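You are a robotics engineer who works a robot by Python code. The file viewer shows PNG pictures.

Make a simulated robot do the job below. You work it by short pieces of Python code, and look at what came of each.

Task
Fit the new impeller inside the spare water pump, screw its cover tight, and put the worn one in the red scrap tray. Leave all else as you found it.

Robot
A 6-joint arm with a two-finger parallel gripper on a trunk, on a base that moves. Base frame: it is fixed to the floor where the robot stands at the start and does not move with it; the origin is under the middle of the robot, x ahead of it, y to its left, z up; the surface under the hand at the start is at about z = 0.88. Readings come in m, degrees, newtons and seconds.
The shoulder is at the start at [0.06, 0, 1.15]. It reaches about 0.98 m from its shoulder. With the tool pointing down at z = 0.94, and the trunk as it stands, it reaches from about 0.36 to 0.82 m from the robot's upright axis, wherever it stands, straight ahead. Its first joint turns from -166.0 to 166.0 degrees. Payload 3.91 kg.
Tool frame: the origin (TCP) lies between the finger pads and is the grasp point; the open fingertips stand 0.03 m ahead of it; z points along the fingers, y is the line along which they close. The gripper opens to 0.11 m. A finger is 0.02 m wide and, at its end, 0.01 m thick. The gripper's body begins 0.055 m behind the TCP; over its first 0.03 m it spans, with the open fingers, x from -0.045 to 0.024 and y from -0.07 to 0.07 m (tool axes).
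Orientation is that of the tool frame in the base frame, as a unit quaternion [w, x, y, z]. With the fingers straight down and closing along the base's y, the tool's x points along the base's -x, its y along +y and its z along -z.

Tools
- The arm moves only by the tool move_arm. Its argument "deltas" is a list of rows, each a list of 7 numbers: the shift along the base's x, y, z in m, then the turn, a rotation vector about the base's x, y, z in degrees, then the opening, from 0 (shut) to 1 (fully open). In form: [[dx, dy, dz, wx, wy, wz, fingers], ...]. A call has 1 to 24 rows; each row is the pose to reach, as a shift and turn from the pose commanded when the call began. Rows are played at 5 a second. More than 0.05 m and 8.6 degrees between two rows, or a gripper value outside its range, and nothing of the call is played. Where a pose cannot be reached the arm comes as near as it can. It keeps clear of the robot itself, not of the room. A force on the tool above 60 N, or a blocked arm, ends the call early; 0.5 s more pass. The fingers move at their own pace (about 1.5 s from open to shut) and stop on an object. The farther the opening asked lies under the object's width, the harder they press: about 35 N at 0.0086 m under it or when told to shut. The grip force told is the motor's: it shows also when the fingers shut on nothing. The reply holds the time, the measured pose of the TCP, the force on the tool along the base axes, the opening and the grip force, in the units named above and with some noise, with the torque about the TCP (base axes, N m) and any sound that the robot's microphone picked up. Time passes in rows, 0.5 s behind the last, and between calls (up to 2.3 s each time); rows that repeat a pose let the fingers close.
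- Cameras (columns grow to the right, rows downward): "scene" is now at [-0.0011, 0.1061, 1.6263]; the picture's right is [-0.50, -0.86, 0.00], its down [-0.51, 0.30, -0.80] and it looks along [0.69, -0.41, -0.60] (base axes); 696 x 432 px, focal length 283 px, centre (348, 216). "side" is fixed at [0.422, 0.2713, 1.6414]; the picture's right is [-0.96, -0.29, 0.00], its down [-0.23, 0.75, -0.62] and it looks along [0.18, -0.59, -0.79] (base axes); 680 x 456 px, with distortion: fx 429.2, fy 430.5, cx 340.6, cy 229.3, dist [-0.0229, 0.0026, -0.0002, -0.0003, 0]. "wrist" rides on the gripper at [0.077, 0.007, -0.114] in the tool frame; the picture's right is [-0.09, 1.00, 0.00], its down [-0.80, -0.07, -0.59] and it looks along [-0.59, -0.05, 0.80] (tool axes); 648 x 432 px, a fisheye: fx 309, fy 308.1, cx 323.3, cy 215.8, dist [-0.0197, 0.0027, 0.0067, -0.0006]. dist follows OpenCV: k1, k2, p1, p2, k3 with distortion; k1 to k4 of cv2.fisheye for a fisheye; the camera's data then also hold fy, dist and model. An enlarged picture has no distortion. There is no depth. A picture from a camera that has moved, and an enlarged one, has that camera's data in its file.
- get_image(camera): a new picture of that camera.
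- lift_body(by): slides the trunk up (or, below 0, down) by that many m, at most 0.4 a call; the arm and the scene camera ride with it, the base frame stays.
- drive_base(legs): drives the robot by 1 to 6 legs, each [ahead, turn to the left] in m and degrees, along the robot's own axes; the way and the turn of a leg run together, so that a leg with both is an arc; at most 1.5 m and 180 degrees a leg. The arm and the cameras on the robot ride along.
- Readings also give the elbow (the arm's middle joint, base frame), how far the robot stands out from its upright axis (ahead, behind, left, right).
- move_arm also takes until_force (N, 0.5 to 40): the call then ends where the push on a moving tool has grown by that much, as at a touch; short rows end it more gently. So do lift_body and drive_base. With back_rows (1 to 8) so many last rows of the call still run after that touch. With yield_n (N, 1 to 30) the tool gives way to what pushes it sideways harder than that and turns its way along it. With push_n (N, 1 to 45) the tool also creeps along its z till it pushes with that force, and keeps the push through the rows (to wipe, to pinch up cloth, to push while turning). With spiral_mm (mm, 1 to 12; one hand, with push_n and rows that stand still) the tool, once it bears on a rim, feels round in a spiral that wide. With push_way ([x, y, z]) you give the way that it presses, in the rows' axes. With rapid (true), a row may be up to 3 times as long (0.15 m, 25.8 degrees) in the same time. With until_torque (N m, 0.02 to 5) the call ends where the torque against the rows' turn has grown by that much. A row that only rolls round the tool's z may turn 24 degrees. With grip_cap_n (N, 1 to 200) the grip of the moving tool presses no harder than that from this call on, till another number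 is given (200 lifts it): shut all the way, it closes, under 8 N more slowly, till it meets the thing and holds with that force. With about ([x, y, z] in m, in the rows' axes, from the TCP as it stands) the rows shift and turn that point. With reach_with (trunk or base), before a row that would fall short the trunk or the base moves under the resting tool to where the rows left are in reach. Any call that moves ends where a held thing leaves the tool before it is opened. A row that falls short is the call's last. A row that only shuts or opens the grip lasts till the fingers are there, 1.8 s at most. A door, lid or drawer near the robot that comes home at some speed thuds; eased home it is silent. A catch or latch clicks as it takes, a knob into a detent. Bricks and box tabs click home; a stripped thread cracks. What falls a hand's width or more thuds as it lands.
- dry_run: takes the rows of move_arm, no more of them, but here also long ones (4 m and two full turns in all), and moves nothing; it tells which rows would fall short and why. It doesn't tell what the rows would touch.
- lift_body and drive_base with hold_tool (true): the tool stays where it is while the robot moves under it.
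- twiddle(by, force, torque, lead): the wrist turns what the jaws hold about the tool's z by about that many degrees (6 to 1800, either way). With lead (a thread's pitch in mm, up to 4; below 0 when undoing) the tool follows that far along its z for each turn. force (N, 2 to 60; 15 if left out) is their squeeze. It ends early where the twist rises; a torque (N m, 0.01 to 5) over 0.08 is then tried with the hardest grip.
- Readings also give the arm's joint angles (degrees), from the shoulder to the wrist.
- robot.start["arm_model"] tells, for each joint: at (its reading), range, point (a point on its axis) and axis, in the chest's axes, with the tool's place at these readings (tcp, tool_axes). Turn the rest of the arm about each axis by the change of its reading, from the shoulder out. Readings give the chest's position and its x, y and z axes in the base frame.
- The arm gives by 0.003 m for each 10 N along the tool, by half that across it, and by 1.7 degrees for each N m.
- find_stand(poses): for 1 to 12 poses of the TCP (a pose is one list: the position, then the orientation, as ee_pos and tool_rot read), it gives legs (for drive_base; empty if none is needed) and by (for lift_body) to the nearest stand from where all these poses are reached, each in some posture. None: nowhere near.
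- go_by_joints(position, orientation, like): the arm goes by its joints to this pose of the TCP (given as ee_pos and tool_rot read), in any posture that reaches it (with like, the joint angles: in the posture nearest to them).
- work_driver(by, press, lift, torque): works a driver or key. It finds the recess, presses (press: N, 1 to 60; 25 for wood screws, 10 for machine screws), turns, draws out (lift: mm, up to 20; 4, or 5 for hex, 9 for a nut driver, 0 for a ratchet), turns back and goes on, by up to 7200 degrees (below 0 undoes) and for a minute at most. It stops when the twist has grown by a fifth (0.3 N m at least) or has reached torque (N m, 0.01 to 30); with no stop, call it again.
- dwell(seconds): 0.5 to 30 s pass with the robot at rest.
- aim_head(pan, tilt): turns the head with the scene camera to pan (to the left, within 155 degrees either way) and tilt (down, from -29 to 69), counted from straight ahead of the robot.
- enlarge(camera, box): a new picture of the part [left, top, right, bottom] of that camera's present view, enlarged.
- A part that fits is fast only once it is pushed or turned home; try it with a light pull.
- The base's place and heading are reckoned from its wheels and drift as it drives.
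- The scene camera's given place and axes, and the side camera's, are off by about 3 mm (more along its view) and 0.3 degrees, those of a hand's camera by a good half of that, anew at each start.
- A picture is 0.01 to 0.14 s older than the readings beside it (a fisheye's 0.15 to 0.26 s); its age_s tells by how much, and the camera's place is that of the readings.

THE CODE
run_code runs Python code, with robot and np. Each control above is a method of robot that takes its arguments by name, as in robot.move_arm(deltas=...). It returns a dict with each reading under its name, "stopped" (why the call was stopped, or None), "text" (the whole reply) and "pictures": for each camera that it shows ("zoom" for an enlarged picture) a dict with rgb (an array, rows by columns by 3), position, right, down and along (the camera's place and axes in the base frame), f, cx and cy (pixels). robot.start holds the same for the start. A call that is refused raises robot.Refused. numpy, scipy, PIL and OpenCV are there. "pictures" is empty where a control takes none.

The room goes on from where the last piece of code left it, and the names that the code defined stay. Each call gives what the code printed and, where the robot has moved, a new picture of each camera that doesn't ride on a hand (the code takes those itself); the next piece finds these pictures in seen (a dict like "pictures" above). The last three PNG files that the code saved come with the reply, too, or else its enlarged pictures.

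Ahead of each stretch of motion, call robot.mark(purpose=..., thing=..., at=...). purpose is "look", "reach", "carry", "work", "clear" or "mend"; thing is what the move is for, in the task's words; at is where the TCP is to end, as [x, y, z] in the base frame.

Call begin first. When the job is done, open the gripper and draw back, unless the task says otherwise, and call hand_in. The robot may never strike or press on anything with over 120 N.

Request:
begin()

```text
The code runs in /workdir/runs/start0.
t: 0.0
ee_pos: [0.3968, -0.1646, 1.111]
tool_rot: [0.001, 0.001, 1.0, 0.0]
ft_force: [-0.1, -0.3, 0.8]
ft_torque: [0.01, -0.05, -0.01]
opening: 0.1097
finger_force: 0.1
joint angles: [26.0, 6.2, 0.0, 127.5, 0.0, 46.3, -26.0]
elbow: [0.1335, -0.0347, 1.5451]
trunk travel left (down, up): [-0.575, 0.035]
robot x, y, heading: [-0.0018, -0.002, 0.0]
stands out: [0.455, 0.26, 0.263, 0.263]
chest position: [0.0008, 0.0005, 1.1503]
chest axes: [[1.0, 0.0, -0.0001], [0.0, 1.0, 0.0], [0.0001, 0.0, 1.0]]
head pan, tilt: [-30.3, 36.5]
at 0 s; pictures: scene, side
```

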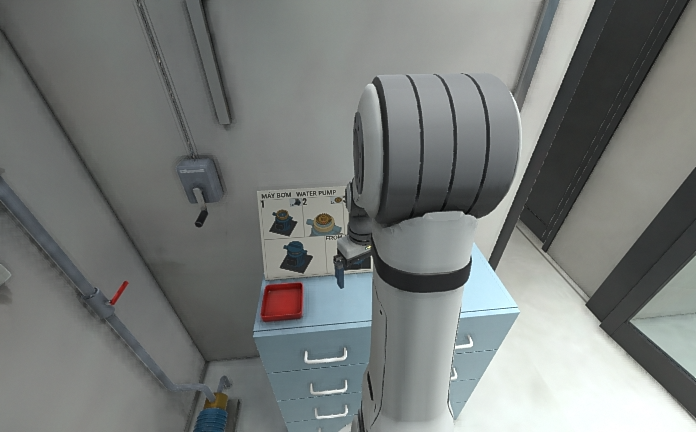

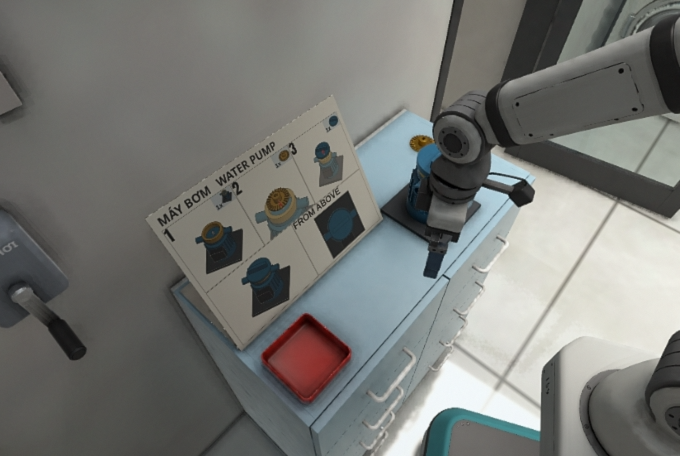

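```python
import numpy as np, cv2
from PIL import Image
print(robot.start.keys())
print(robot.start['arm_model'])
def save(p,name):
    Image.fromarray(np.asarray(p['rgb']).astype('uint8')).save(name)
r=robot.enlarge(camera='side',box=[140,80,400,350]); save(r['pictures']['zoom'],'z1.png')
print({k:v for k,v in r['pictures']['zoom'].items() if k!='rgb'})
r=robot.enlarge(camera='side',box=[370,110,510,250]); save(r['pictures']['zoom'],'z2.png')
r=robot.get_image(camera='wrist'); save(r['pictures']['wrist'],'w.png')
print({k:v for k,v in r['pictures']['wrist'].items() if k!='rgb'})
```

```text
dict_keys(['stopped', 'text', 't', 'ee_pos', 'tool_rot', 'ft_force', 'ft_torque', 'opening', 'finger_force', 'joint angles', 'elbow', 'trunk travel left (down, up)', 'robot x, y, heading', 'stands out', 'chest position', 'chest axes', 'head pan, tilt', 'pictures', 'arm_model'])
{'at': [25.98, 6.21, 0.0, 127.45, 0.0, 46.34, -25.98], 'range': [[-164.0, 164.0], [-84.0, 118.0], [0.0, 0.0], [2.0, 147.0], [-164.0, 164.0], [-115.0, 115.0], [-172.0, 172.0]], 'point': [[0.0599, 0.0, -0.1598], [0.0599, 0.0, 0.0002], [0.0716, -0.0057, 0.1195], [0.1326, -0.0354, 0.3937], [0.233, -0.0844, 0.3393], [0.3967, -0.1641, 0.1656], [0.3967, -0.1641, 0.0956]], 'axis': [[0.0001, 0.0, -1.0], [0.438, 0.899, 0.0], [0.0, 0.0, 0.0], [0.438, 0.899, 0.0], [0.6504, -0.3169, -0.6904], [0.438, 0.899, 0.0], [0.0001, 0.0, -1.0]], 'slides': [False, False, False, False, False, False, False], 'tcp': [0.3967, -0.1641, -0.0394], 'tool_axes': [[-1.0, -0.0001, -0.0001], [-0.0001, 1.0, 0.0], [0.0001, 0.0, -1.0]]}
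{'position': array([0.422 , 0.2713, 1.6414]), 'right': array([-0.957, -0.29 ,  0.   ]), 'down': array([-0.2278,  0.752 , -0.6186]), 'along': array([ 0.1794, -0.592 , -0.7857]), 'f': 721.4, 'cx': 459.5, 'cy': 251.8, 'age_s': 0.086}
{'position': array([ 0.3208, -0.1561,  1.2255]), 'right': array([8.710e-02, 9.962e-01, 6.000e-04]), 'down': array([ 0.8012, -0.0703,  0.5942]), 'along': array([ 0.592 , -0.0513, -0.8043]), 'f': 309.0, 'cx': 323.3, 'cy': 215.8, 'fy': 308.1, 'dist': array([-0.0197,  0.0027,  0.0067, -0.0006]), 'model': 'fisheye', 'age_s': 0.184}
at 0 s; pictures: z1.png, z2.png, w.png
```

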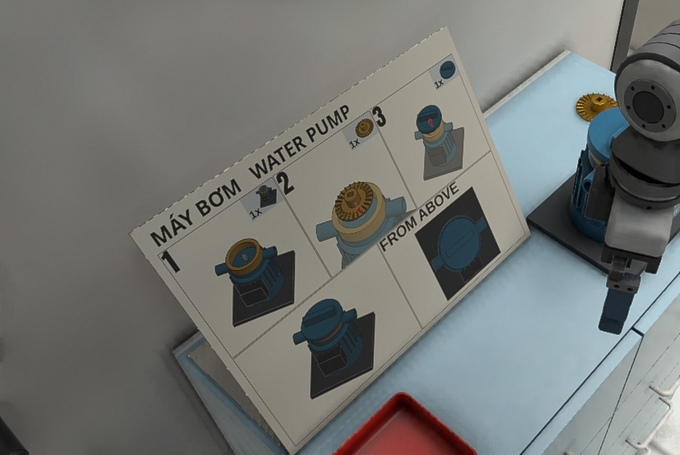

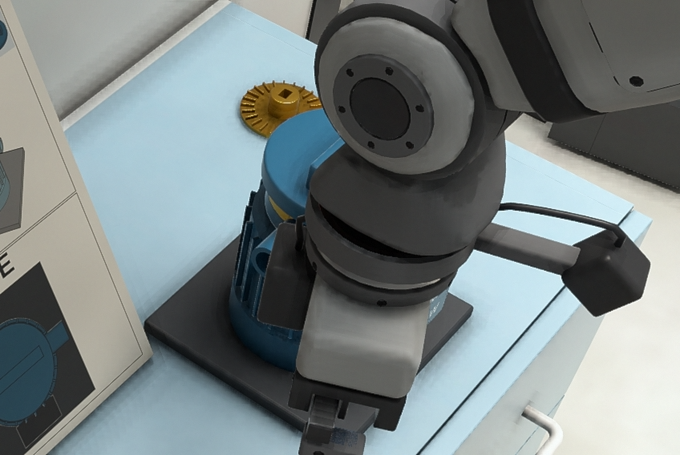

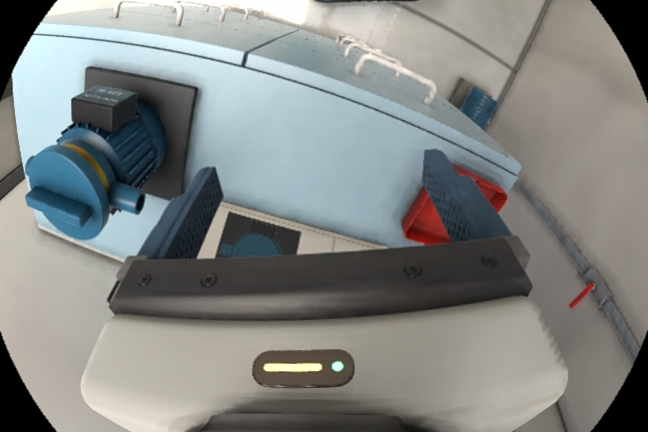

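```python
r=robot.enlarge(camera='side',box=[240,130,320,250]); save(r['pictures']['zoom'],'z1.png')
r=robot.enlarge(camera='side',box=[175,195,295,315]); save(r['pictures']['zoom'],'z2.png')
r=robot.enlarge(camera='side',box=[295,105,395,270]); save(r['pictures']['zoom'],'z3.png')
```

```text
at 0 s; pictures: z1.png, z2.png, z3.png
```

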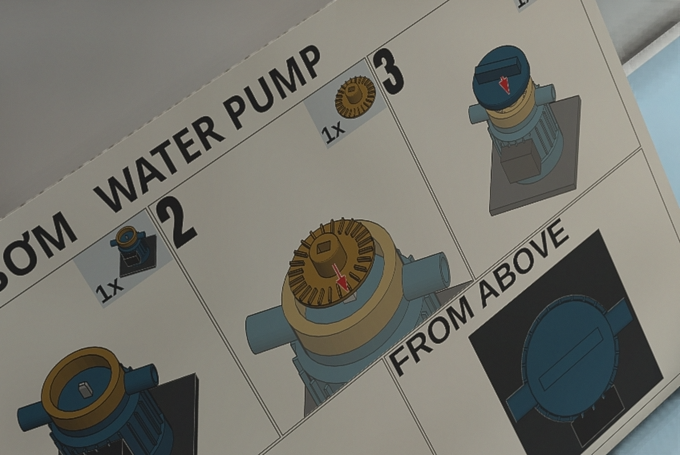

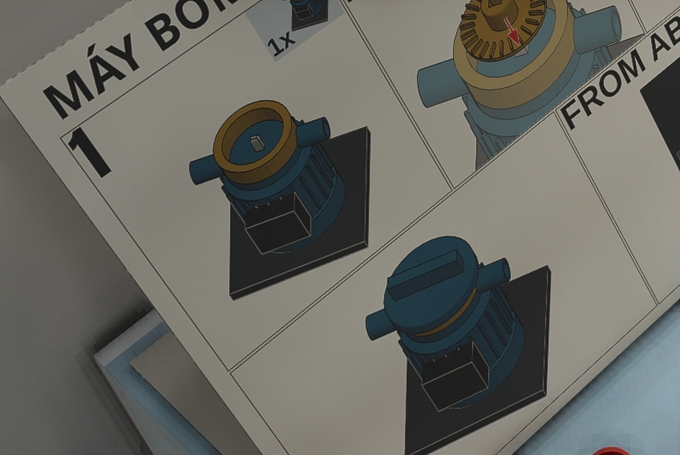

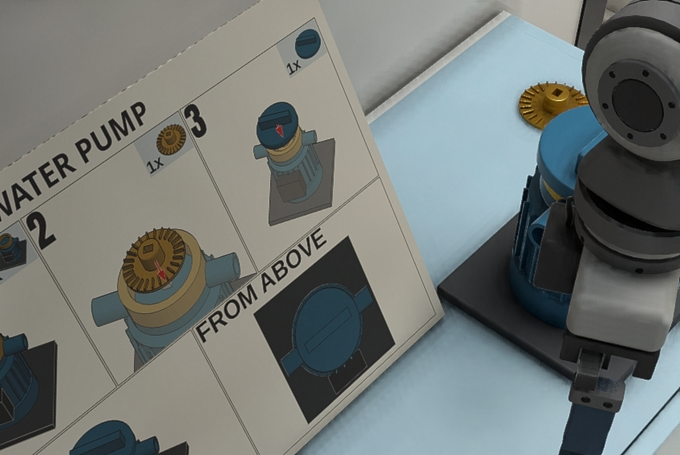

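```python
r=robot.enlarge(camera='side',box=[395,120,455,165]); zi=r['pictures']['zoom']; save(zi,'z1.png')
print({k:v for k,v in zi.items() if k!='rgb'})
r=robot.enlarge(camera='wrist',box=[10,50,220,260]); zw=r['pictures']['zoom']; save(zw,'z2.png')
print({k:v for k,v in zw.items() if k!='rgb'})
r=robot.enlarge(camera='scene',box=[245,175,405,335]); zs=r['pictures']['zoom']; save(zs,'z3.png')
print({k:v for k,v in zs.items() if k!='rgb'})
```

```text
{'position': array([0.422 , 0.2713, 1.6414]), 'right': array([-0.957, -0.29 ,  0.   ]), 'down': array([-0.2278,  0.752 , -0.6186]), 'along': array([ 0.1794, -0.592 , -0.7857]), 'f': 4326.7, 'cx': -513.1, 'cy': 1101.9, 'age_s': 0.086}
{'position': array([ 0.3208, -0.1561,  1.2255]), 'right': array([8.710e-02, 9.962e-01, 6.000e-04]), 'down': array([ 0.8012, -0.0703,  0.5942]), 'along': array([ 0.592 , -0.0513, -0.8043]), 'f': 272.2, 'cx': 583.6, 'cy': 583.6, 'age_s': 0.184}
{'position': array([-1.1000e-03,  1.0610e-01,  1.6263e+00]), 'right': array([-0.5043, -0.8636,  0.    ]), 'down': array([-0.5142,  0.3002, -0.8034]), 'along': array([ 0.6938, -0.4051, -0.5954]), 'f': 764.5, 'cx': 410.1, 'cy': 110.7, 'age_s': 0.089}
at 0 s; pictures: z1.png, z2.png, z3.png
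```

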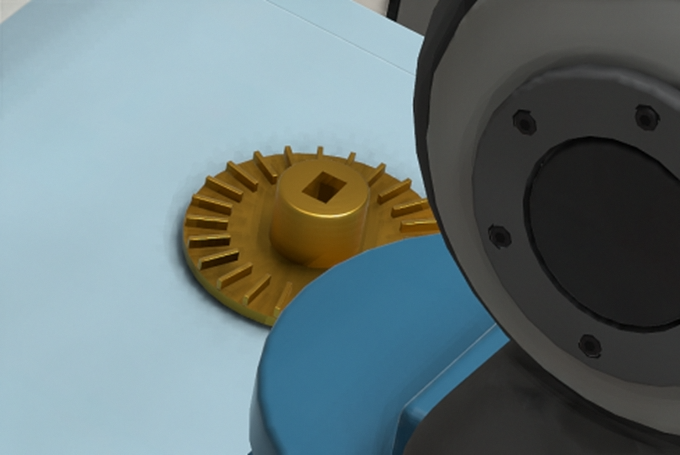

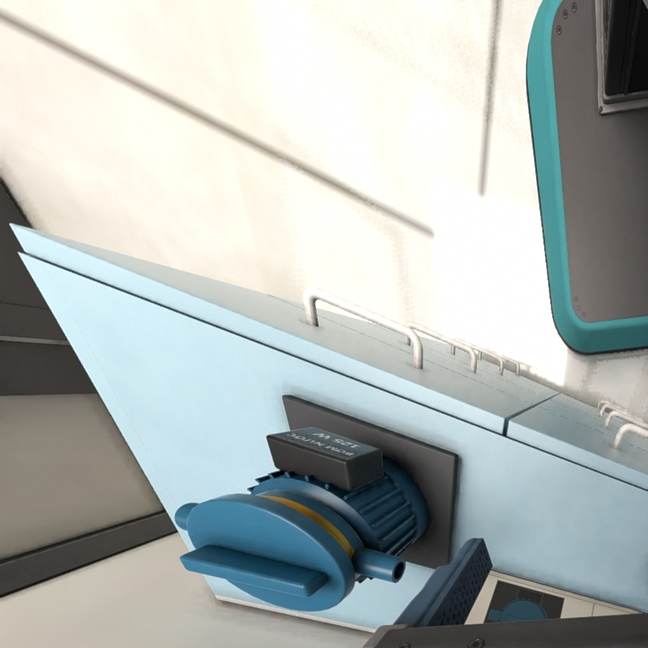

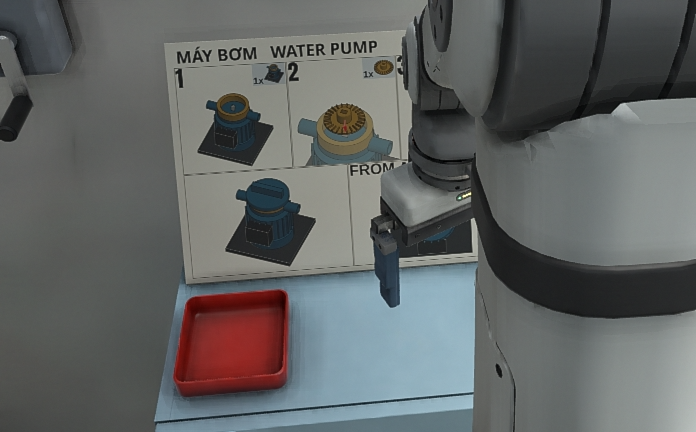

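```python
from scipy.spatial.transform import Rotation as R
from scipy.optimize import least_squares
np.set_printoptions(precision=4,suppress=True)
def Rcam(p): 
    M=np.array([p['right'],p['down'],p['along']],float).T
    u,s,vt=np.linalg.svd(M); return u@vt
def Kof(p): return np.array([[p['f'],0,p['cx']],[0,p.get('fy',p['f']),p['cy']],[0,0,1.]])
def ray(p,u,v):
    K=Kof(p); pt=np.array([[[u,v]]],float)
    if p.get('model')=='fisheye': n=cv2.fisheye.undistortPoints(pt,K,np.array(p['dist'],float))[0,0]
    elif 'dist' in p and p['dist'] is not None: n=cv2.undistortPoints(pt,K,np.array(p['dist'],float))[0,0]
    else: n=np.array([(u-p['cx'])/K[0,0],(v-p['cy'])/K[1,1]])
    d=Rcam(p)@np.array([n[0],n[1],1.]); return np.array(p['position'],float),d/np.linalg.norm(d)
def proj(p,P):
    P=np.atleast_2d(P).astype(float); c=(P-np.array(p['position']))@Rcam(p); K=Kof(p)
    if p.get('model')=='fisheye':
        r=np.hypot(c[:,0],c[:,1]); th=np.arctan2(r,c[:,2]); k=p['dist']
        td=th*(1+k[0]*th**2+k[1]*th**4+k[2]*th**6+k[3]*th**8); s=td/np.maximum(r,1e-12)
        return np.c_[K[0,0]*s*c[:,0]+K[0,2],K[1,1]*s*c[:,1]+K[1,2]]
    if 'dist' in p and p['dist'] is not None:
        return cv2.projectPoints(c.reshape(-1,1,3),np.zeros(3),np.zeros(3),K,np.array(p['dist'],float))[0].reshape(-1,2)
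    return np.c_[K[0,0]*c[:,0]/c[:,2]+K[0,2],K[1,1]*c[:,1]/c[:,2]+K[1,2]]
def onz(p,u,v,z):
    o,d=ray(p,u,v); return o+d*(z-o[2])/d[2]
def tri(*obs):
    A=np.zeros((3,3));b=np.zeros(3);rs=[]
    for p,u,v in obs:
        o,d=ray(p,u,v); M=np.eye(3)-np.outer(d,d); A+=M;b+=M@o; rs.append((o,M))
    X=np.linalg.solve(A,b); return X,[round(float(np.linalg.norm(M@(X-o))),4) for o,M in rs]
w0=robot.get_image(camera='wrist')['pictures']['wrist']
s0=robot.get_image(camera='side')['pictures']['side']
c0=robot.get_image(camera='scene')['pictures']['scene']
zp=robot.enlarge(camera='side',box=[370,110,510,250])['pictures']['zoom']
def crop(p,box,k,name):
    im=Image.fromarray(np.asarray(p['rgb']).astype('uint8')).crop(box); im.resize((im.width*k,im.height*k),Image.BICUBIC).save(name)
crop(w0,(10,50,230,260),4,'z1.png')
zw2=robot.enlarge(camera='wrist',box=[20,135,125,245])['pictures']['zoom']; save(zw2,'z2.png')
print({k:v for k,v in zw2.items() if k!='rgb'})
for n,(u,v) in dict(tl=(188,293),tr=(287,290),br=(287,377),bl=(175,384)).items(): print('tray',n,onz(zs,u,v,0.905))
for u,v in [(146,326),(470,306)]: print('plate side',onz(zp,u,v,0.89))
for u,v in [(284,396),(458,456),(447,568)]: print('plate wrist',onz(zw,u,v,0.89))
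print('imp hub',onz(zi,325,186,0.90))
for u,v in [(229,3),(650,218),(62,130)]: print('cab',onz(zp,u,v,0.88))
for u,v in [(12,225),(508,418)]: print('cab w',onz(zw,u,v,0.88))
```

```text
{'position': array([ 0.3208, -0.1561,  1.2255]), 'right': array([0.0871, 0.9962, 0.0006]), 'down': array([ 0.8012, -0.0703,  0.5942]), 'along': array([ 0.592 , -0.0513, -0.8043]), 'f': 770.6, 'cx': 1231.1, 'cy': 430.9, 'age_s': 0.184}
tray tl [0.6567 0.0303 0.905 ]
tray tr [ 0.6011 -0.0739  0.905 ]
tray br [ 0.49  -0.027  0.905]
tray bl [0.5424 0.0798 0.905 ]
plate side [ 0.5212 -0.3753  0.89  ]
plate side [ 0.3024 -0.4615  0.89  ]
plate wrist [ 0.3053 -0.4598  0.89  ]
plate wrist [ 0.3754 -0.3042  0.89  ]
plate wrist [ 0.5218 -0.375   0.89  ]
imp hub [ 0.4698 -0.6429  0.9   ]
cab [ 0.5407 -0.7742  0.88  ]
cab [ 0.177  -0.6031  0.88  ]
cab [ 0.6374 -0.5691  0.88  ]
cab w [ 0.1802 -0.6022  0.88  ]
cab w [ 0.3446 -0.2406  0.88  ]
at 0 s; pictures: z1.png, z2.png
```

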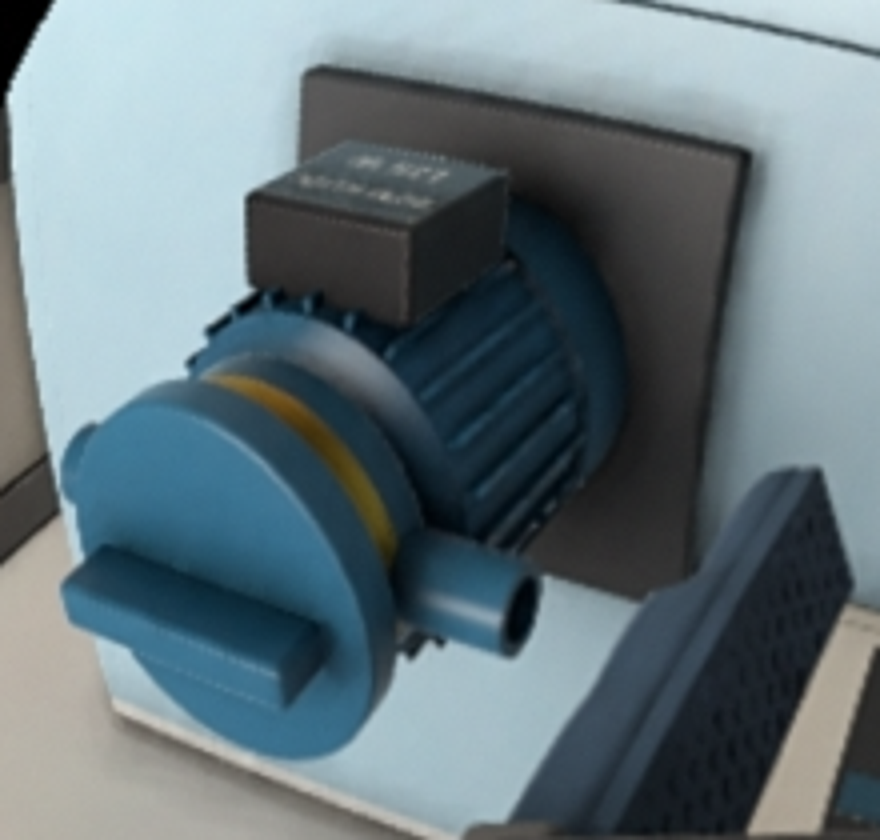

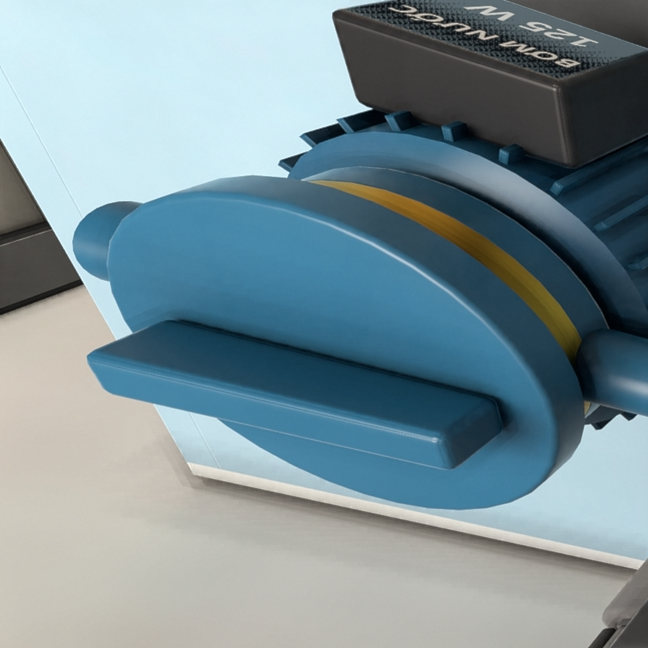

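```python
def circfit(obs,x0,fixz=None,fixr=None):
    def res(x):
        cx,cy,z,r=x
        if fixz is not None: z=fixz
        if fixr is not None: r=fixr
        out=[]
        for p,pts in obs:
            for u,v in pts:
                P=onz(p,u,v,z); out.append(np.hypot(P[0]-cx,P[1]-cy)-r)
        return np.array(out)
    s=least_squares(res,x0); return s.x,np.abs(s.fun).max(),s.fun.std()
pw=[(108,265),(135,215),(200,192),(270,203),(350,228),(430,270),(500,335),(545,400),(553,450),(530,497),(480,509),(400,500),(300,465),(220,420),(130,330)]
ps=[(440,235),(400,241),(350,258),(310,282),(280,318),(262,360),(258,400),(268,440)]
x,m,sd=circfit([(zw2,pw),(zi,ps)],[0.41,-0.42,1.05,0.045]);print(x,m,sd)
zt=x[2]
for u,v in [(172,320),(497,398),(500,432)]: print('bar base',onz(zw2,u,v,zt))
for h in (0.012,0.015,0.018,0.02):
  print(h,[onz(zw2,u,v,zt+h) for u,v in [(87,357),(440,437),(447,469),(103,392)]], onz(zi,403,408,zt+h),onz(zi,493,324,zt+h))
# impeller
pi_=[(183,235),(190,200),(215,175),(250,160),(300,152),(350,160),(400,183),(430,205),(190,262),(215,290),(250,313)]
print(circfit([(zi,pi_)],[0.47,-0.64,0.885,0.03],fixz=0.884))
ph=[(278,185),(290,165),(320,156),(350,165),(369,190),(355,210),(325,215),(293,207)]
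for z in (0.895,0.9,0.905,0.91): print(z,circfit([(zi,ph)],[0.47,-0.64,0.885,0.01],fixz=z))
print([onz(zi,u,v,0.903) for u,v in [(321,171),(347,182),(327,203),(303,192)]])
```

```text
[ 0.4136 -0.4108  1.0431  0.0508] 0.0017652799196738941 0.000716393043460961
bar base [ 0.3939 -0.4449  1.0431]
bar base [ 0.4251 -0.3752  1.0431]
bar base [ 0.4366 -0.3822  1.0431]
0.012 [array([ 0.3971, -0.4572,  1.0551]), array([ 0.4292, -0.3849,  1.0551]), array([ 0.4401, -0.3909,  1.0551]), array([ 0.4073, -0.4634,  1.0551])] [ 0.4334 -0.3897  1.0551] [ 0.4201 -0.4194  1.0551]
0.015 [array([ 0.3957, -0.4519,  1.0581]), array([ 0.4273, -0.3809,  1.0581]), array([ 0.438 , -0.3867,  1.0581]), array([ 0.4058, -0.458 ,  1.0581])] [ 0.4333 -0.3863  1.0581] [ 0.4201 -0.4159  1.0581]
0.018 [array([ 0.3944, -0.4466,  1.0611]), array([ 0.4254, -0.3769,  1.0611]), array([ 0.4359, -0.3826,  1.0611]), array([ 0.4043, -0.4526,  1.0611])] [ 0.4332 -0.3829  1.0611] [ 0.4201 -0.4123  1.0611]
0.02 [array([ 0.3935, -0.4431,  1.0631]), array([ 0.4241, -0.3742,  1.0631]), array([ 0.4345, -0.3798,  1.0631]), array([ 0.4033, -0.449 ,  1.0631])] [ 0.4332 -0.3807  1.0631] [ 0.4201 -0.41    1.0631]
(array([ 0.4698, -0.6405,  0.8943,  0.0349]), np.float64(0.0006774235243417609), np.float64(0.00033292743661990576))
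0.895 (array([ 0.4706, -0.6488,  0.885 ,  0.0119]), np.float64(0.00035192545091751806), np.float64(0.00023901728118268947))
0.9 (array([ 0.4702, -0.6427,  0.876 ,  0.0118]), np.float64(0.0003495697553831355), np.float64(0.0002374161472038519))
0.905 (array([ 0.4699, -0.6365,  0.8853,  0.0117]), np.float64(0.0003472043509341431), np.float64(0.00023581501327700027))
0.91 (array([ 0.4696, -0.6304, -0.304 ,  0.0117]), np.float64(0.000344838668730715), np.float64(0.00023421387946986202))
[array([ 0.4717, -0.6448,  0.903 ]), array([ 0.4644, -0.6424,  0.903 ]), array([ 0.468 , -0.6326,  0.903 ]), array([ 0.4747, -0.6351,  0.903 ])]
at 0 s; pictures: none, as the robot has not moved
```

```python
Ctl,e=tri((zs,165,44),(s0,145,217)); print('card TL',Ctl,e)
Cbl,e=tri((zs,187,283),(s0,241,350)); print('card BL',Cbl,e)
Cbr=onz(s0,383,219,Cbl[2]); print('card BR',Cbr,'TR',Cbr+Ctl-Cbl, proj(s0,Cbr+Ctl-Cbl))
R0=R.from_quat([0,1,0,0])
def Rpsi(psi): return R.from_euler('z',psi,degrees=True)*R0
def q2R(q): return R.from_quat([q[1],q[2],q[3],q[0]])
def R2q(r): q=r.as_quat(); return [q[3],q[0],q[1],q[2]]
S=dict(pos=np.array(robot.start['ee_pos'],float),psi=0.0,op=1.0)
def mpsi(r):
    M=q2R(r['tool_rot']).as_matrix(); a=np.degrees(np.arctan2(-M[0,1],M[1,1]))
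    j=r['joint angles']; g=-(j[0]+j[6])+r['robot x, y, heading'][2]
    return a+360*round((g-a)/360)
def show(r):
    M=q2R(r['tool_rot']).as_matrix()
    print('t',r['t'],'stop',r['stopped'],'pos',np.array(r['ee_pos']),'psi %.1f'%mpsi(r),'zaxis',M[:,2],'F',r['ft_force'],'T',r['ft_torque'],'open',r['opening'],'grip',r['finger_force'],'q',r['joint angles'])
    ex=[l for l in r['text'].split('\n') if not l.split(':')[0] in ('t','ee_pos','tool_rot','ft_force','ft_torque','opening','finger_force','joint angles','elbow','trunk travel left (down, up)','robot x, y, heading','stands out','chest position','chest axes','head pan, tilt')]
    if any(ex): print('   ',ex)
def rows_abs(P):  # P: list of (pos,psi,op)
    return [[*(np.array(p)-S['pos']).tolist(),0,0,float(ps-S['psi']),float(np.clip(o,0,1))] for p,ps,o in P]
def play(P,**kw):
    r=robot.move_arm(deltas=rows_abs(P),**kw)
    if r['stopped']: S.update(pos=np.array(r['ee_pos'],float),psi=mpsi(r),op=P[-1][2])
    else: S.update(pos=np.array(P[-1][0],float),psi=P[-1][1],op=P[-1][2])
    show(r); return r
def ease(n,a=0.25):
    t=np.linspace(0,1,401); v=np.minimum(1,np.minimum(t,1-t)/a+0.15); s=np.r_[0,np.cumsum((v[1:]+v[:-1])/2)]; s/=s[-1]
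    return np.interp(np.arange(1,n+1)/n,t,s)
def path(way,vmax=0.04,wmax=8.0,n=None,rnd=0.03):
    # way: list of (pos,psi,op); corners rounded, eased
    W=[(S['pos'],S['psi'],S['op'])]+list(way)
    A=np.array([[*w[0],w[1],w[2]] for w in W],float)
    def L(a,b): return max(np.linalg.norm(b[:3]-a[:3])/vmax,abs(b[3]-a[3])/wmax,1e-6)
    D=[A[0]]
    for i in range(1,len(A)-1):
        a,b,c=A[i-1],A[i],A[i+1]
        f1=min(0.5,rnd/max(np.linalg.norm(b[:3]-a[:3]),1e-6)); f2=min(0.5,rnd/max(np.linalg.norm(c[:3]-b[:3]),1e-6))
        p0=b+(a-b)*f1;p2=b+(c-b)*f2
        for t in np.linspace(0,1,12): D.append((1-t)**2*p0+2*t*(1-t)*b+t*t*p2)
    D.append(A[-1]); D=np.array(D)
    s=np.r_[0,np.cumsum([L(D[i],D[i+1]) for i in range(len(D)-1)])]
    if n is None:
        n=max(2,int(np.ceil(s[-1])))
        while np.diff(np.r_[0,ease(n)]).max()*s[-1]>1.04: n+=1
    u=ease(n)*s[-1]
    O=np.array([np.interp(u,s,D[:,k]) for k in range(5)]).T
    return [(o[:3],o[3],o[4]) for o in O]
def dry(P): 
    r=robot.dry_run(deltas=rows_abs(P)); print(r['text'])
C=np.array([0.4145,-0.4125])
dry([([*C,1.125],-114,0.4),([*C,1.076],-114,0.4),([*C,1.076],0,0.4),([*C,1.076],120,0.4)])
dry([([*C,1.125],-50,0.4),([0.47,-0.64,1.1],-50,0.4),([0.47,-0.64,0.918],-50,0.4)])
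dry([([0.57,0.0,1.1],0,0.4),([0.57,0.0,0.93],0,0.4)])
print(robot.find_stand(poses=[[*C,1.13,*R2q(Rpsi(-114))],[0.47,-0.64,0.918,*R2q(Rpsi(-50))],[0.47,-0.64,1.1,*R2q(Rpsi(-50))],[0.57,0,0.93,*R2q(Rpsi(0))]])['text'])
```

```text
card TL [ 0.8221 -0.0362  1.1473] [0.0016, 0.0016]
card BL [0.6873 0.0253 0.8887] [0.0004, 0.0004]
card BR [ 0.5101 -0.3523  0.8887] TR [ 0.645  -0.4138  1.1473] [[333.0406  95.1709]]
every row is in reach
every row is in reach
every row is in reach
legs: [[0.0, -90.0], [0.15, 0.0], [0.0, 75.0]]
by: 0.0
at 0 s; pictures: scene, side
```

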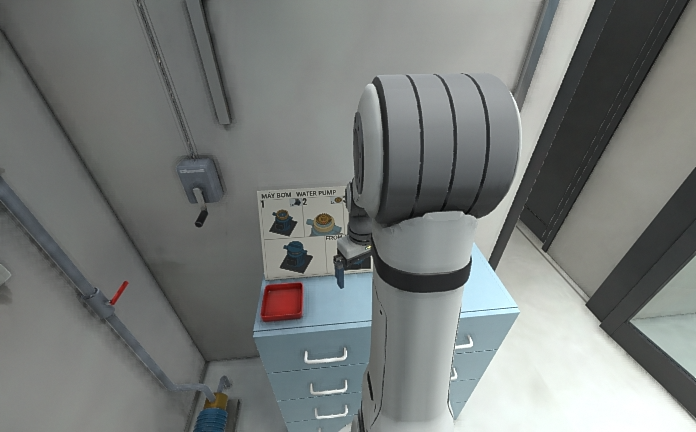

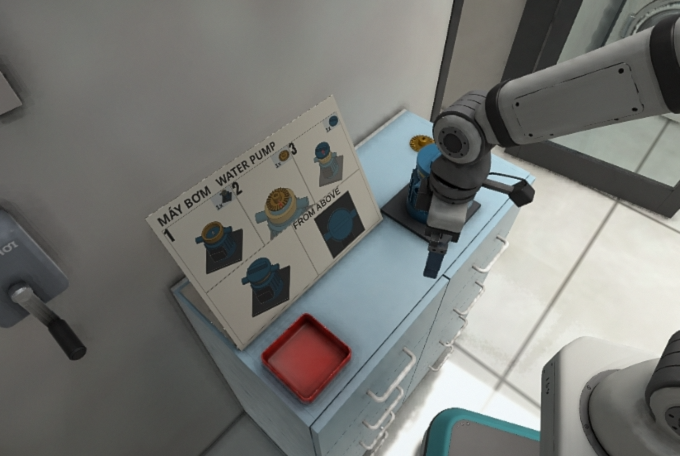

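```python
robot.mark(purpose='reach',thing='pump cover',at=[0.4145,-0.4125,1.076])
P=path([([0.402,-0.25,1.135],-40,0.8),([*C,1.122],-114,0.42)],rnd=0.08);print(len(P))
r=play(P)
w1=robot.get_image(camera='wrist')['pictures']['wrist']; save(w1,'w.png')
uv=proj(w1,[*C,1.05])[0];print(uv)
z1=robot.enlarge(camera='wrist',box=[int(uv[0]-110),int(uv[1]-110),int(uv[0]+110),int(uv[1]+110)])['pictures']['zoom']; save(z1,'z1.png')
z1s=robot.enlarge(camera='side',box=[390,125,480,205])['pictures']['zoom']; save(z1s,'z2.png')
```

```text
17
t 4.0 stop None pos [ 0.4153 -0.4125  1.1212] psi -114.2 zaxis [-0.0005  0.0044 -1.    ] F [0.8, -0.4, -0.7] T [0.01, -0.02, -0.01] open 0.0469 grip 0.0 q [49.3, 26.5, 0.0, 95.7, 0.1, 58.1, 64.9]
    ["joints allow a turn about the tool's z of: [100.0, -230.0]"]
[320.9418 143.5636]
at 4 s; pictures: scene, side, w.png, z1.png, z2.png
```

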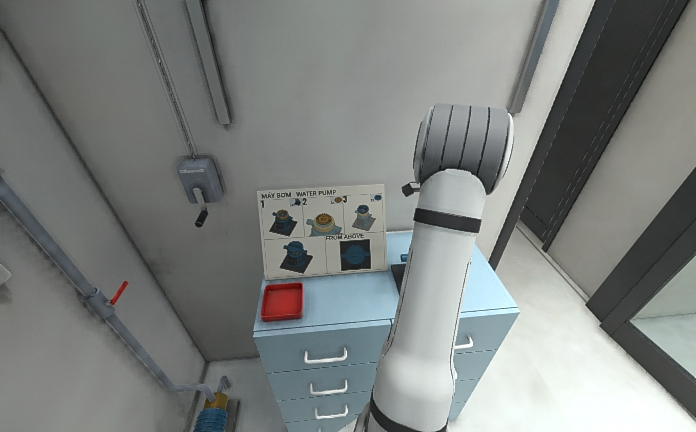

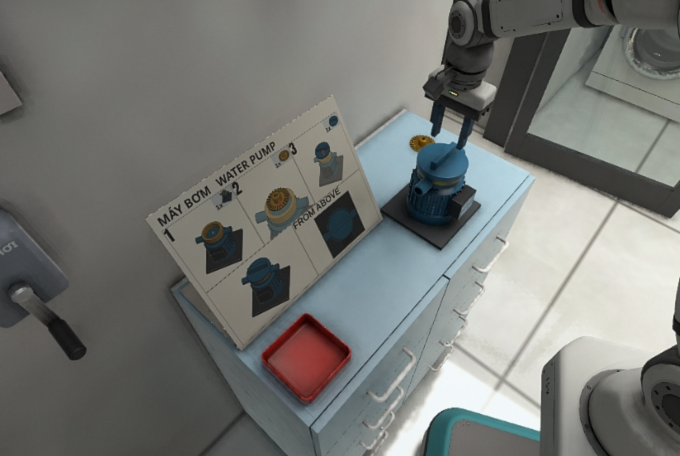

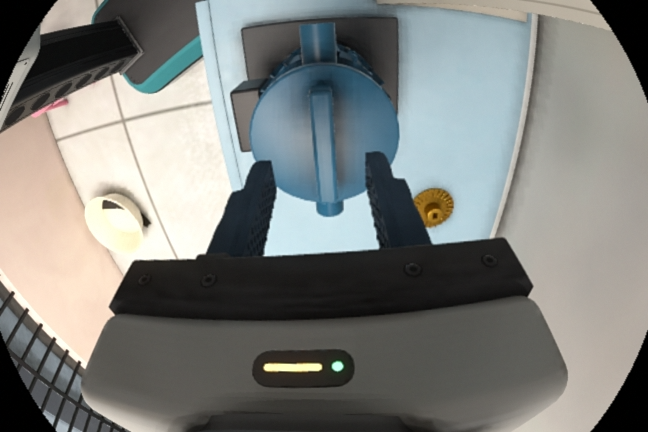

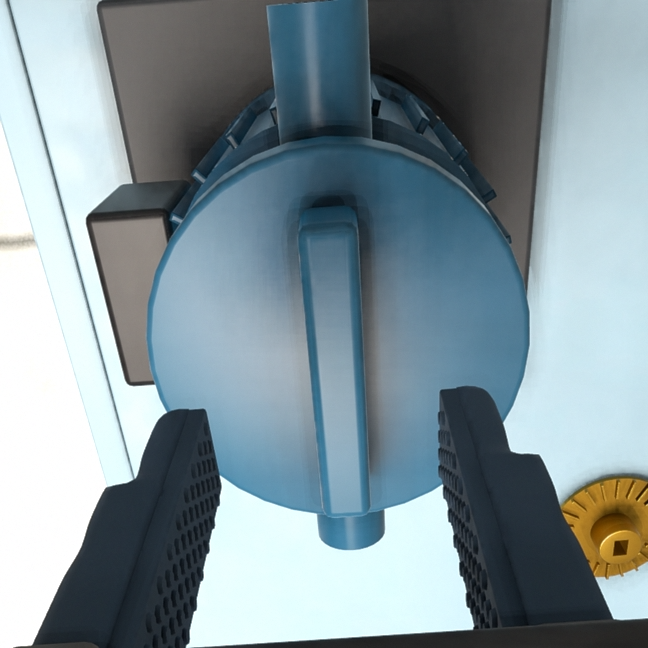

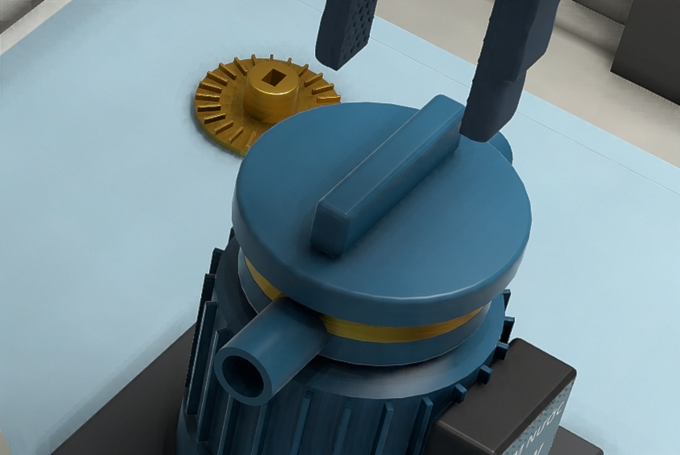

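```python
pw1=[(149,335),(160,270),(195,205),(250,165),(325,146),(400,156),(465,190),(510,255),(528,330),(522,385),(400,503),(300,511),(240,488),(160,398)]
ps1=[(237,185),(250,145),(290,115),(360,101),(410,108),(500,152),(527,195),(527,240),(500,272),(450,293),(400,298),(340,291),(285,265),(250,228)]
for o in ([(z1,pw1),(z1s,ps1)],[(z1,pw1),(zw2,pw)],[(z1,pw1),(zw2,pw),(z1s,ps1)]):
    print(circfit(o,[0.41,-0.42,1.05,0.045]))
for z in (1.040,1.043,1.046):
    print(z,circfit([(z1,pw1)],[0.41,-0.42,1.05,0.045],fixz=z)[0],circfit([(z1s,ps1)],[0.41,-0.42,1.05,0.045],fixz=z)[0])
for z in (1.058,1.062):
    B=np.array([onz(z1,u,v,z) for u,v in [(299,226),(358,224),(370,514),(323,516)]]);print(B,B.mean(0)); d=(B[0]+B[1]-B[2]-B[3])/2;print(np.degrees(np.arctan2(d[1],d[0])),np.linalg.norm(d))
print(tri((z1,299,226),(z1s,348,215),(zw2,440,437)))
print(tri((z1,358,224),(z1s,317,203),(zw2,447,469)))
# fingertips as a check of the hand camera
M=q2R(r['tool_rot']).as_matrix(); T=np.array(r['ee_pos'])
for sy in(-1,1):
  for sx in (1,): 
    F=T+M@np.array([0.01*sx,sy*r['opening']/2,0.03]); print(proj(z1,F),proj(z1s,F))
print('new imp hub',tri((z1,620,547),(z1s,274,77)))
```

```text
(array([ 0.414 , -0.4153,  1.04  ,  0.0519]), np.float64(0.0028269750175786493), np.float64(0.0015202820169605124))
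(array([ 0.4156, -0.4151,  1.0398,  0.0517]), np.float64(0.0013101875748782882), np.float64(0.0006324421711683268))
(array([ 0.4144, -0.4148,  1.0404,  0.0517]), np.float64(0.003349694747435801), np.float64(0.0013714939625077648))
1.04 [ 0.416  -0.4147  1.0406  0.0515] [ 0.412  -0.416   1.05    0.0521]
1.043 [ 0.4165 -0.4137  0.9387  0.0508] [ 0.4121 -0.4126  1.05    0.0518]
1.046 [ 0.4171 -0.4126  1.05    0.05  ] [ 0.4121 -0.4092 -0.1537  0.0516]
[[ 0.4268 -0.3773  1.058 ]
 [ 0.4386 -0.3833  1.058 ]
 [ 0.4047 -0.4537  1.058 ]
 [ 0.3926 -0.4478  1.058 ]] [ 0.4157 -0.4155  1.058 ]
64.21005463280159 0.07823036832861407
[[ 0.4274 -0.3765  1.062 ]
 [ 0.4389 -0.3825  1.062 ]
 [ 0.4058 -0.4513  1.062 ]
 [ 0.394  -0.4455  1.062 ]] [ 0.4165 -0.4139  1.062 ]
64.21005463280156 0.07647534043565586
(array([ 0.425 , -0.377 ,  1.0617]), [0.0024, 0.0028, 0.0006])
(array([ 0.4362, -0.3831,  1.0603]), [0.0026, 0.0026, 0.0004])
[[215.0102 407.3969]] [[442.6164 135.0241]]
[[438.2667 389.2567]] [[325.4127  75.3401]]
new imp hub (array([ 0.4698, -0.6237,  0.9153]), [0.0008, 0.0008])
at 4 s; pictures: none, as the robot has not moved
```

```python
C=np.array([0.4155,-0.415])
robot.mark(purpose='reach',thing='pump cover',at=[*C,1.074])
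P=path([([*C,1.0745],-115.7,0.3)],vmax=0.02)+[([*C,1.0745],-115.7,0.0)]
r=play(P)
w=robot.get_image(camera='wrist')['pictures']['wrist']; save(w,'w.png')
z=robot.enlarge(camera='side',box=[390,125,480,205])['pictures']['zoom']; save(z,'z2.png')
```

```text
t 5.7 stop None pos [ 0.4168 -0.4154  1.0737] psi -115.3 zaxis [ 0.0061  0.0015 -1.    ] F [2.0, -0.1, 0.8] T [-0.05, -0.02, 0.16] open 0.0135 grip 35.0 q [49.5, 29.9, 0.0, 98.2, 0.3, 51.7, 65.6]
    ["joints allow a turn about the tool's z of: [100.0, -230.0]"]
at 6 s; pictures: scene, side, w.png, z2.png
```

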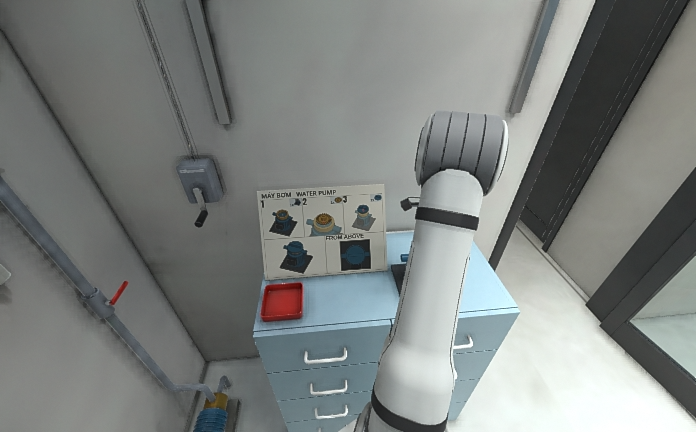

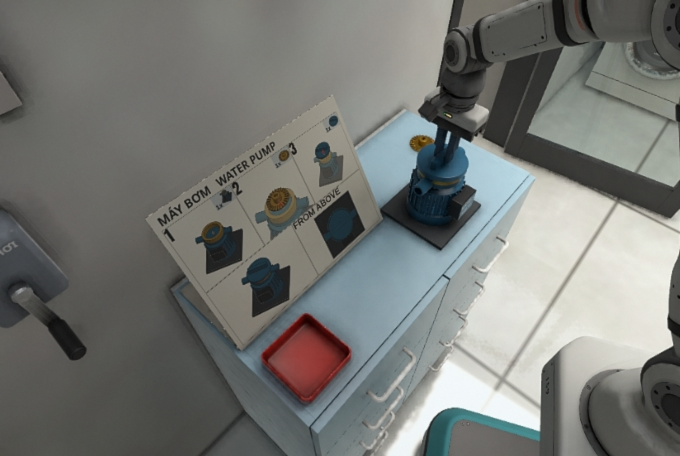

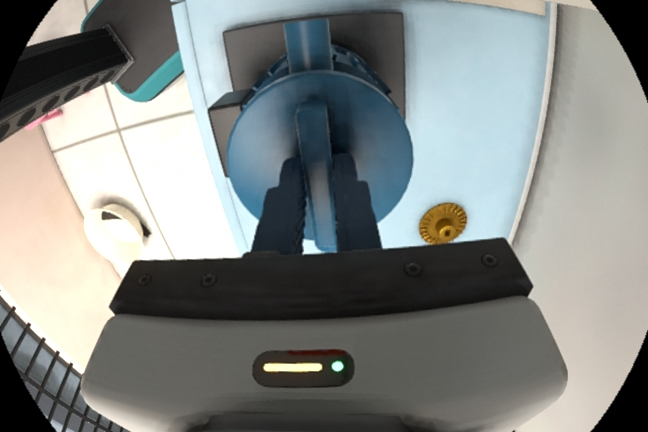

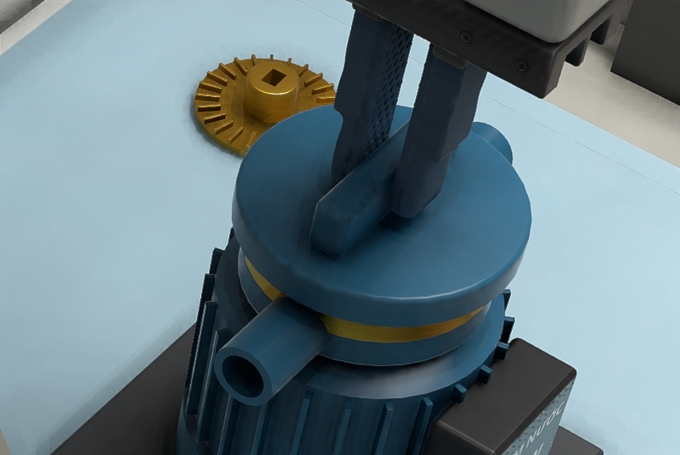

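```python
robot.mark(purpose='work',thing='pump cover',at=[*C,1.076])
P=[([*C,1.0745+0.004*a/360],-115.7+a,0) for a in (3,7,12,18,25,32)]
r=play(P,until_torque=2.5)
z=robot.enlarge(camera='side',box=[370,125,490,255])['pictures']['zoom']; save(z,'z2.png')
w=robot.get_image(camera='wrist')['pictures']['wrist']; save(w,'w.png')
```

```text
t 7.3 stop None pos [ 0.4155 -0.4162  1.0741] psi -84.2 zaxis [ 0.0027  0.003  -1.    ] F [1.2, -4.4, 0.3] T [0.02, 0.05, -0.13] open 0.0135 grip 35.1 q [49.5, 29.8, 0.0, 98.3, 0.2, 51.8, 34.5]
    ["joints allow a turn about the tool's z of: [130.0, -200.0]"]
at 7 s; pictures: scene, side, z2.png, w.png
```

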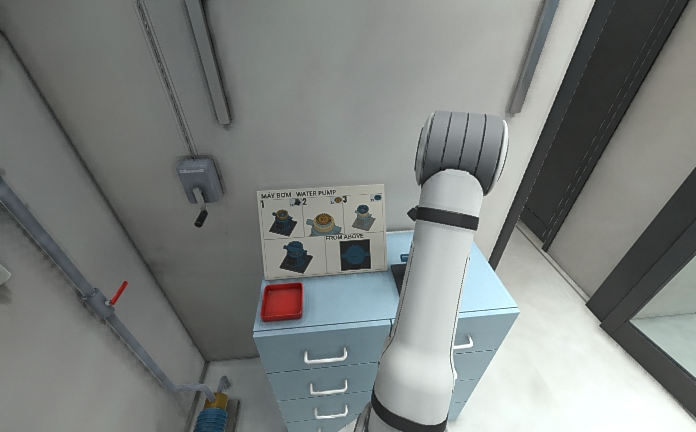

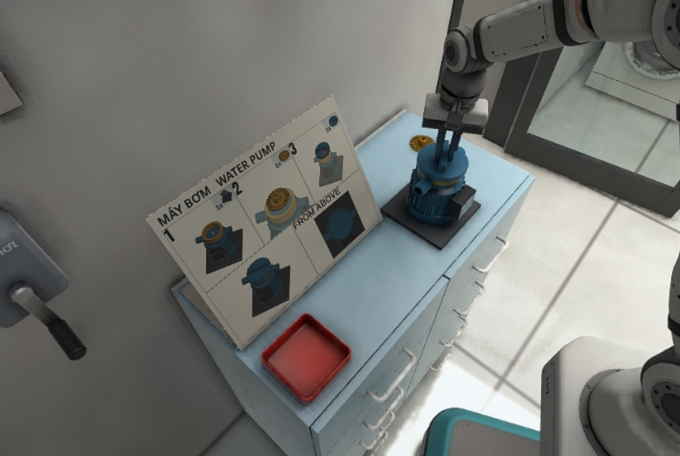

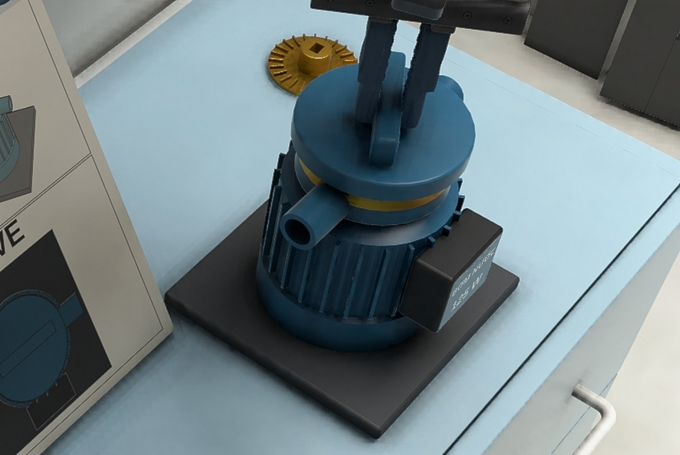

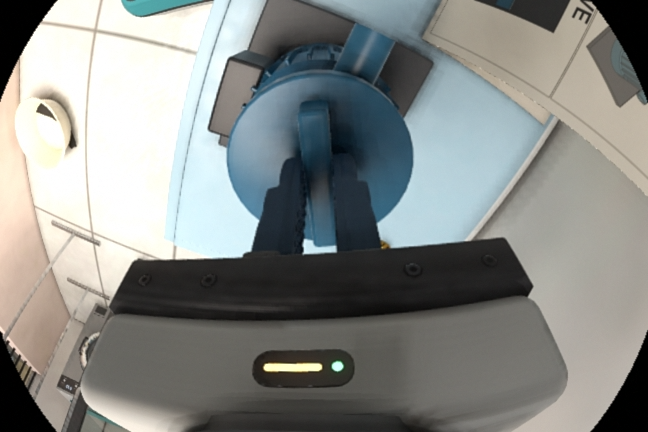

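```python
p0=S['pos'].copy();a0=S['psi']
A=np.array([6,16,28,42,56,70,84,94,100.])
P=[(p0+np.array([0,-0.0004,0.0012])*a/100,a0+a,0) for a in A]
# steps over 8.6 deg are allowed only for pure rolls, so use small steps
A=ease(14)*100
P=[(p0+np.array([0,-0.0004,0.0012])*a/100,a0+a,0) for a in A]
print(np.diff(A).max())
r=play(P,until_torque=1.5)
zz=robot.enlarge(camera='wrist',box=[215,50,425,260])['pictures']['zoom']; save(zz,'z1.png'); rz=r
```

```text
8.717445788384033
t 10.3 stop None pos [ 0.4146 -0.4169  1.0735] psi 15.9 zaxis [-0.0017 -0.0023 -1.    ] F [-3.1, -6.9, -1.1] T [0.02, 0.31, -0.08] open 0.0135 grip 35.6 q [49.6, 29.9, 0.0, 98.1, -0.2, 51.9, -65.3]
    ["joints allow a turn about the tool's z of: [230.0, -100.0]"]
at 10 s; pictures: scene, side, z1.png
```

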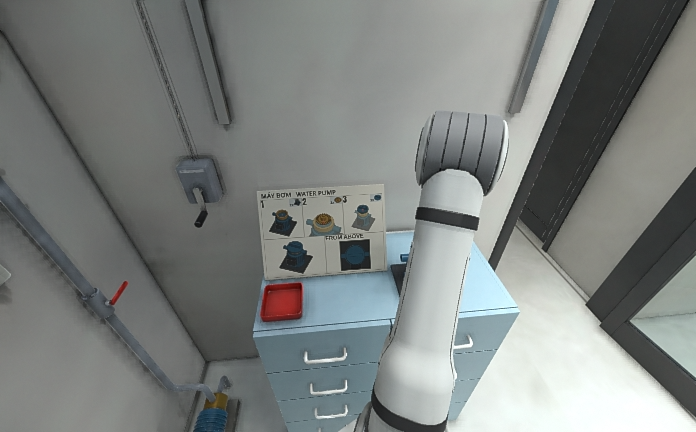

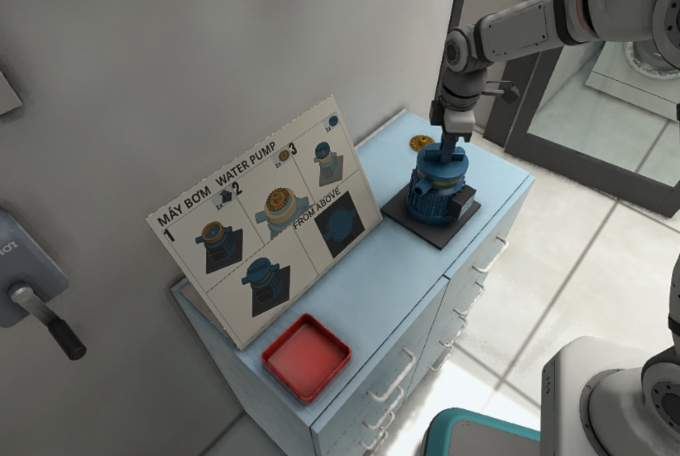

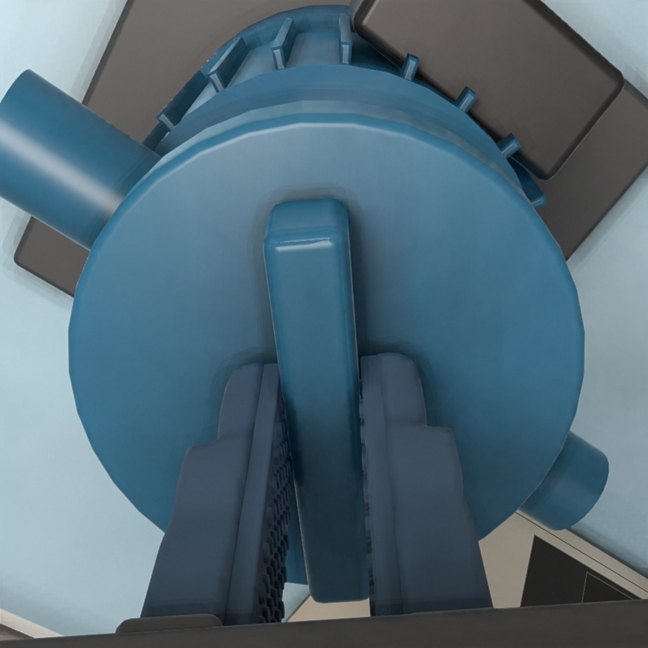

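```python
pz=[(69,350),(80,280),(110,220),(165,168),(240,134),(320,124),(400,134),(470,165),(535,222),(572,290),(584,355),(570,430),(530,495),(490,533),(160,528),(110,470),(80,410)]
for z_ in (1.039,1.040,1.041,1.042): print(z_,circfit([(zz,pz)],[0.41,-0.42,1.05,0.045],fixz=z_))
print(circfit([(zz,pz),(z1,pw1),(zw2,pw)],[0.41,-0.42,1.05,0.045]))
print(S, rz['text'])
```

```text
1.039 (array([ 0.4179, -0.419 ,  1.0506,  0.0519]), np.float64(0.0007817544073719582), np.float64(0.00041462429110438413))
1.04 (array([ 0.4174, -0.419 ,  1.0688,  0.0515]), np.float64(0.0007765439526659784), np.float64(0.00041186564658263187))
1.041 (array([ 0.4169, -0.4191,  1.05  ,  0.0512]), np.float64(0.0007713603592912621), np.float64(0.0004091070017932641))
1.042 (array([ 0.4164, -0.4192,  1.051 ,  0.0508]), np.float64(0.0007663823182602891), np.float64(0.0004063483856175871))
(array([ 0.4167, -0.4176,  1.038 ,  0.0521]), np.float64(0.002733174692439902), np.float64(0.001413228263535938))
{'pos': array([ 0.4155, -0.4154,  1.0761]), 'psi': np.float64(16.299999999999997), 'op': 0} t: 10.3
ee_pos: [0.4146, -0.4169, 1.0735]
tool_rot: [-0.001, -0.138, 0.99, -0.001]
ft_force: [-3.1, -6.9, -1.1]
ft_torque: [0.02, 0.31, -0.08]
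opening: 0.0135
finger_force: 35.6
joint angles: [49.6, 29.9, 0.0, 98.1, -0.2, 51.9, -65.3]
elbow: [0.2099, -0.1753, 1.4809]
joints allow a turn about the tool's z of: [230.0, -100.0]
trunk travel left (down, up): [-0.575, 0.035]
robot x, y, heading: [-0.0018, -0.002, 0.0]
stands out: [0.473, 0.26, 0.263, 0.478]
chest position: [-0.001, -0.0008, 1.1498]
chest axes: [[1.0, 0.0, 0.0003], [0.0, 1.0, 0.0009], [-0.0003, -0.0009, 1.0]]
head pan, tilt: [-30.3, 36.5]
at 10 s; pictures: none, as the robot has not moved
```

```python
p0=S['pos'].copy();a0=S['psi']
A=ease(14)*98
P=[(p0+np.array([0.0002,-0.002,0.0012])*a/98,a0+a,0) for a in A]
P+=[P[-1]]*0
r=play(P,until_torque=1.5)
zz2=robot.enlarge(camera='wrist',box=[215,50,425,260])['pictures']['zoom']; save(zz2,'z1.png'); rz2=r
z=robot.enlarge(camera='side',box=[390,125,480,205])['pictures']['zoom']; save(z,'z2.png')
```

```text
t 13.4 stop None pos [ 0.4164 -0.4188  1.075 ] psi 113.8 zaxis [ 0.0034 -0.0022 -1.    ] F [3.5, -5.0, -1.9] T [0.25, 0.11, -0.07] open 0.0135 grip 34.9 q [49.6, 30.0, 0.0, 97.8, 0.1, 52.0, -163.5]
    ["joints allow a turn about the tool's z of: [330.0, 0.0]"]
at 13 s; pictures: scene, side, z1.png, z2.png
```

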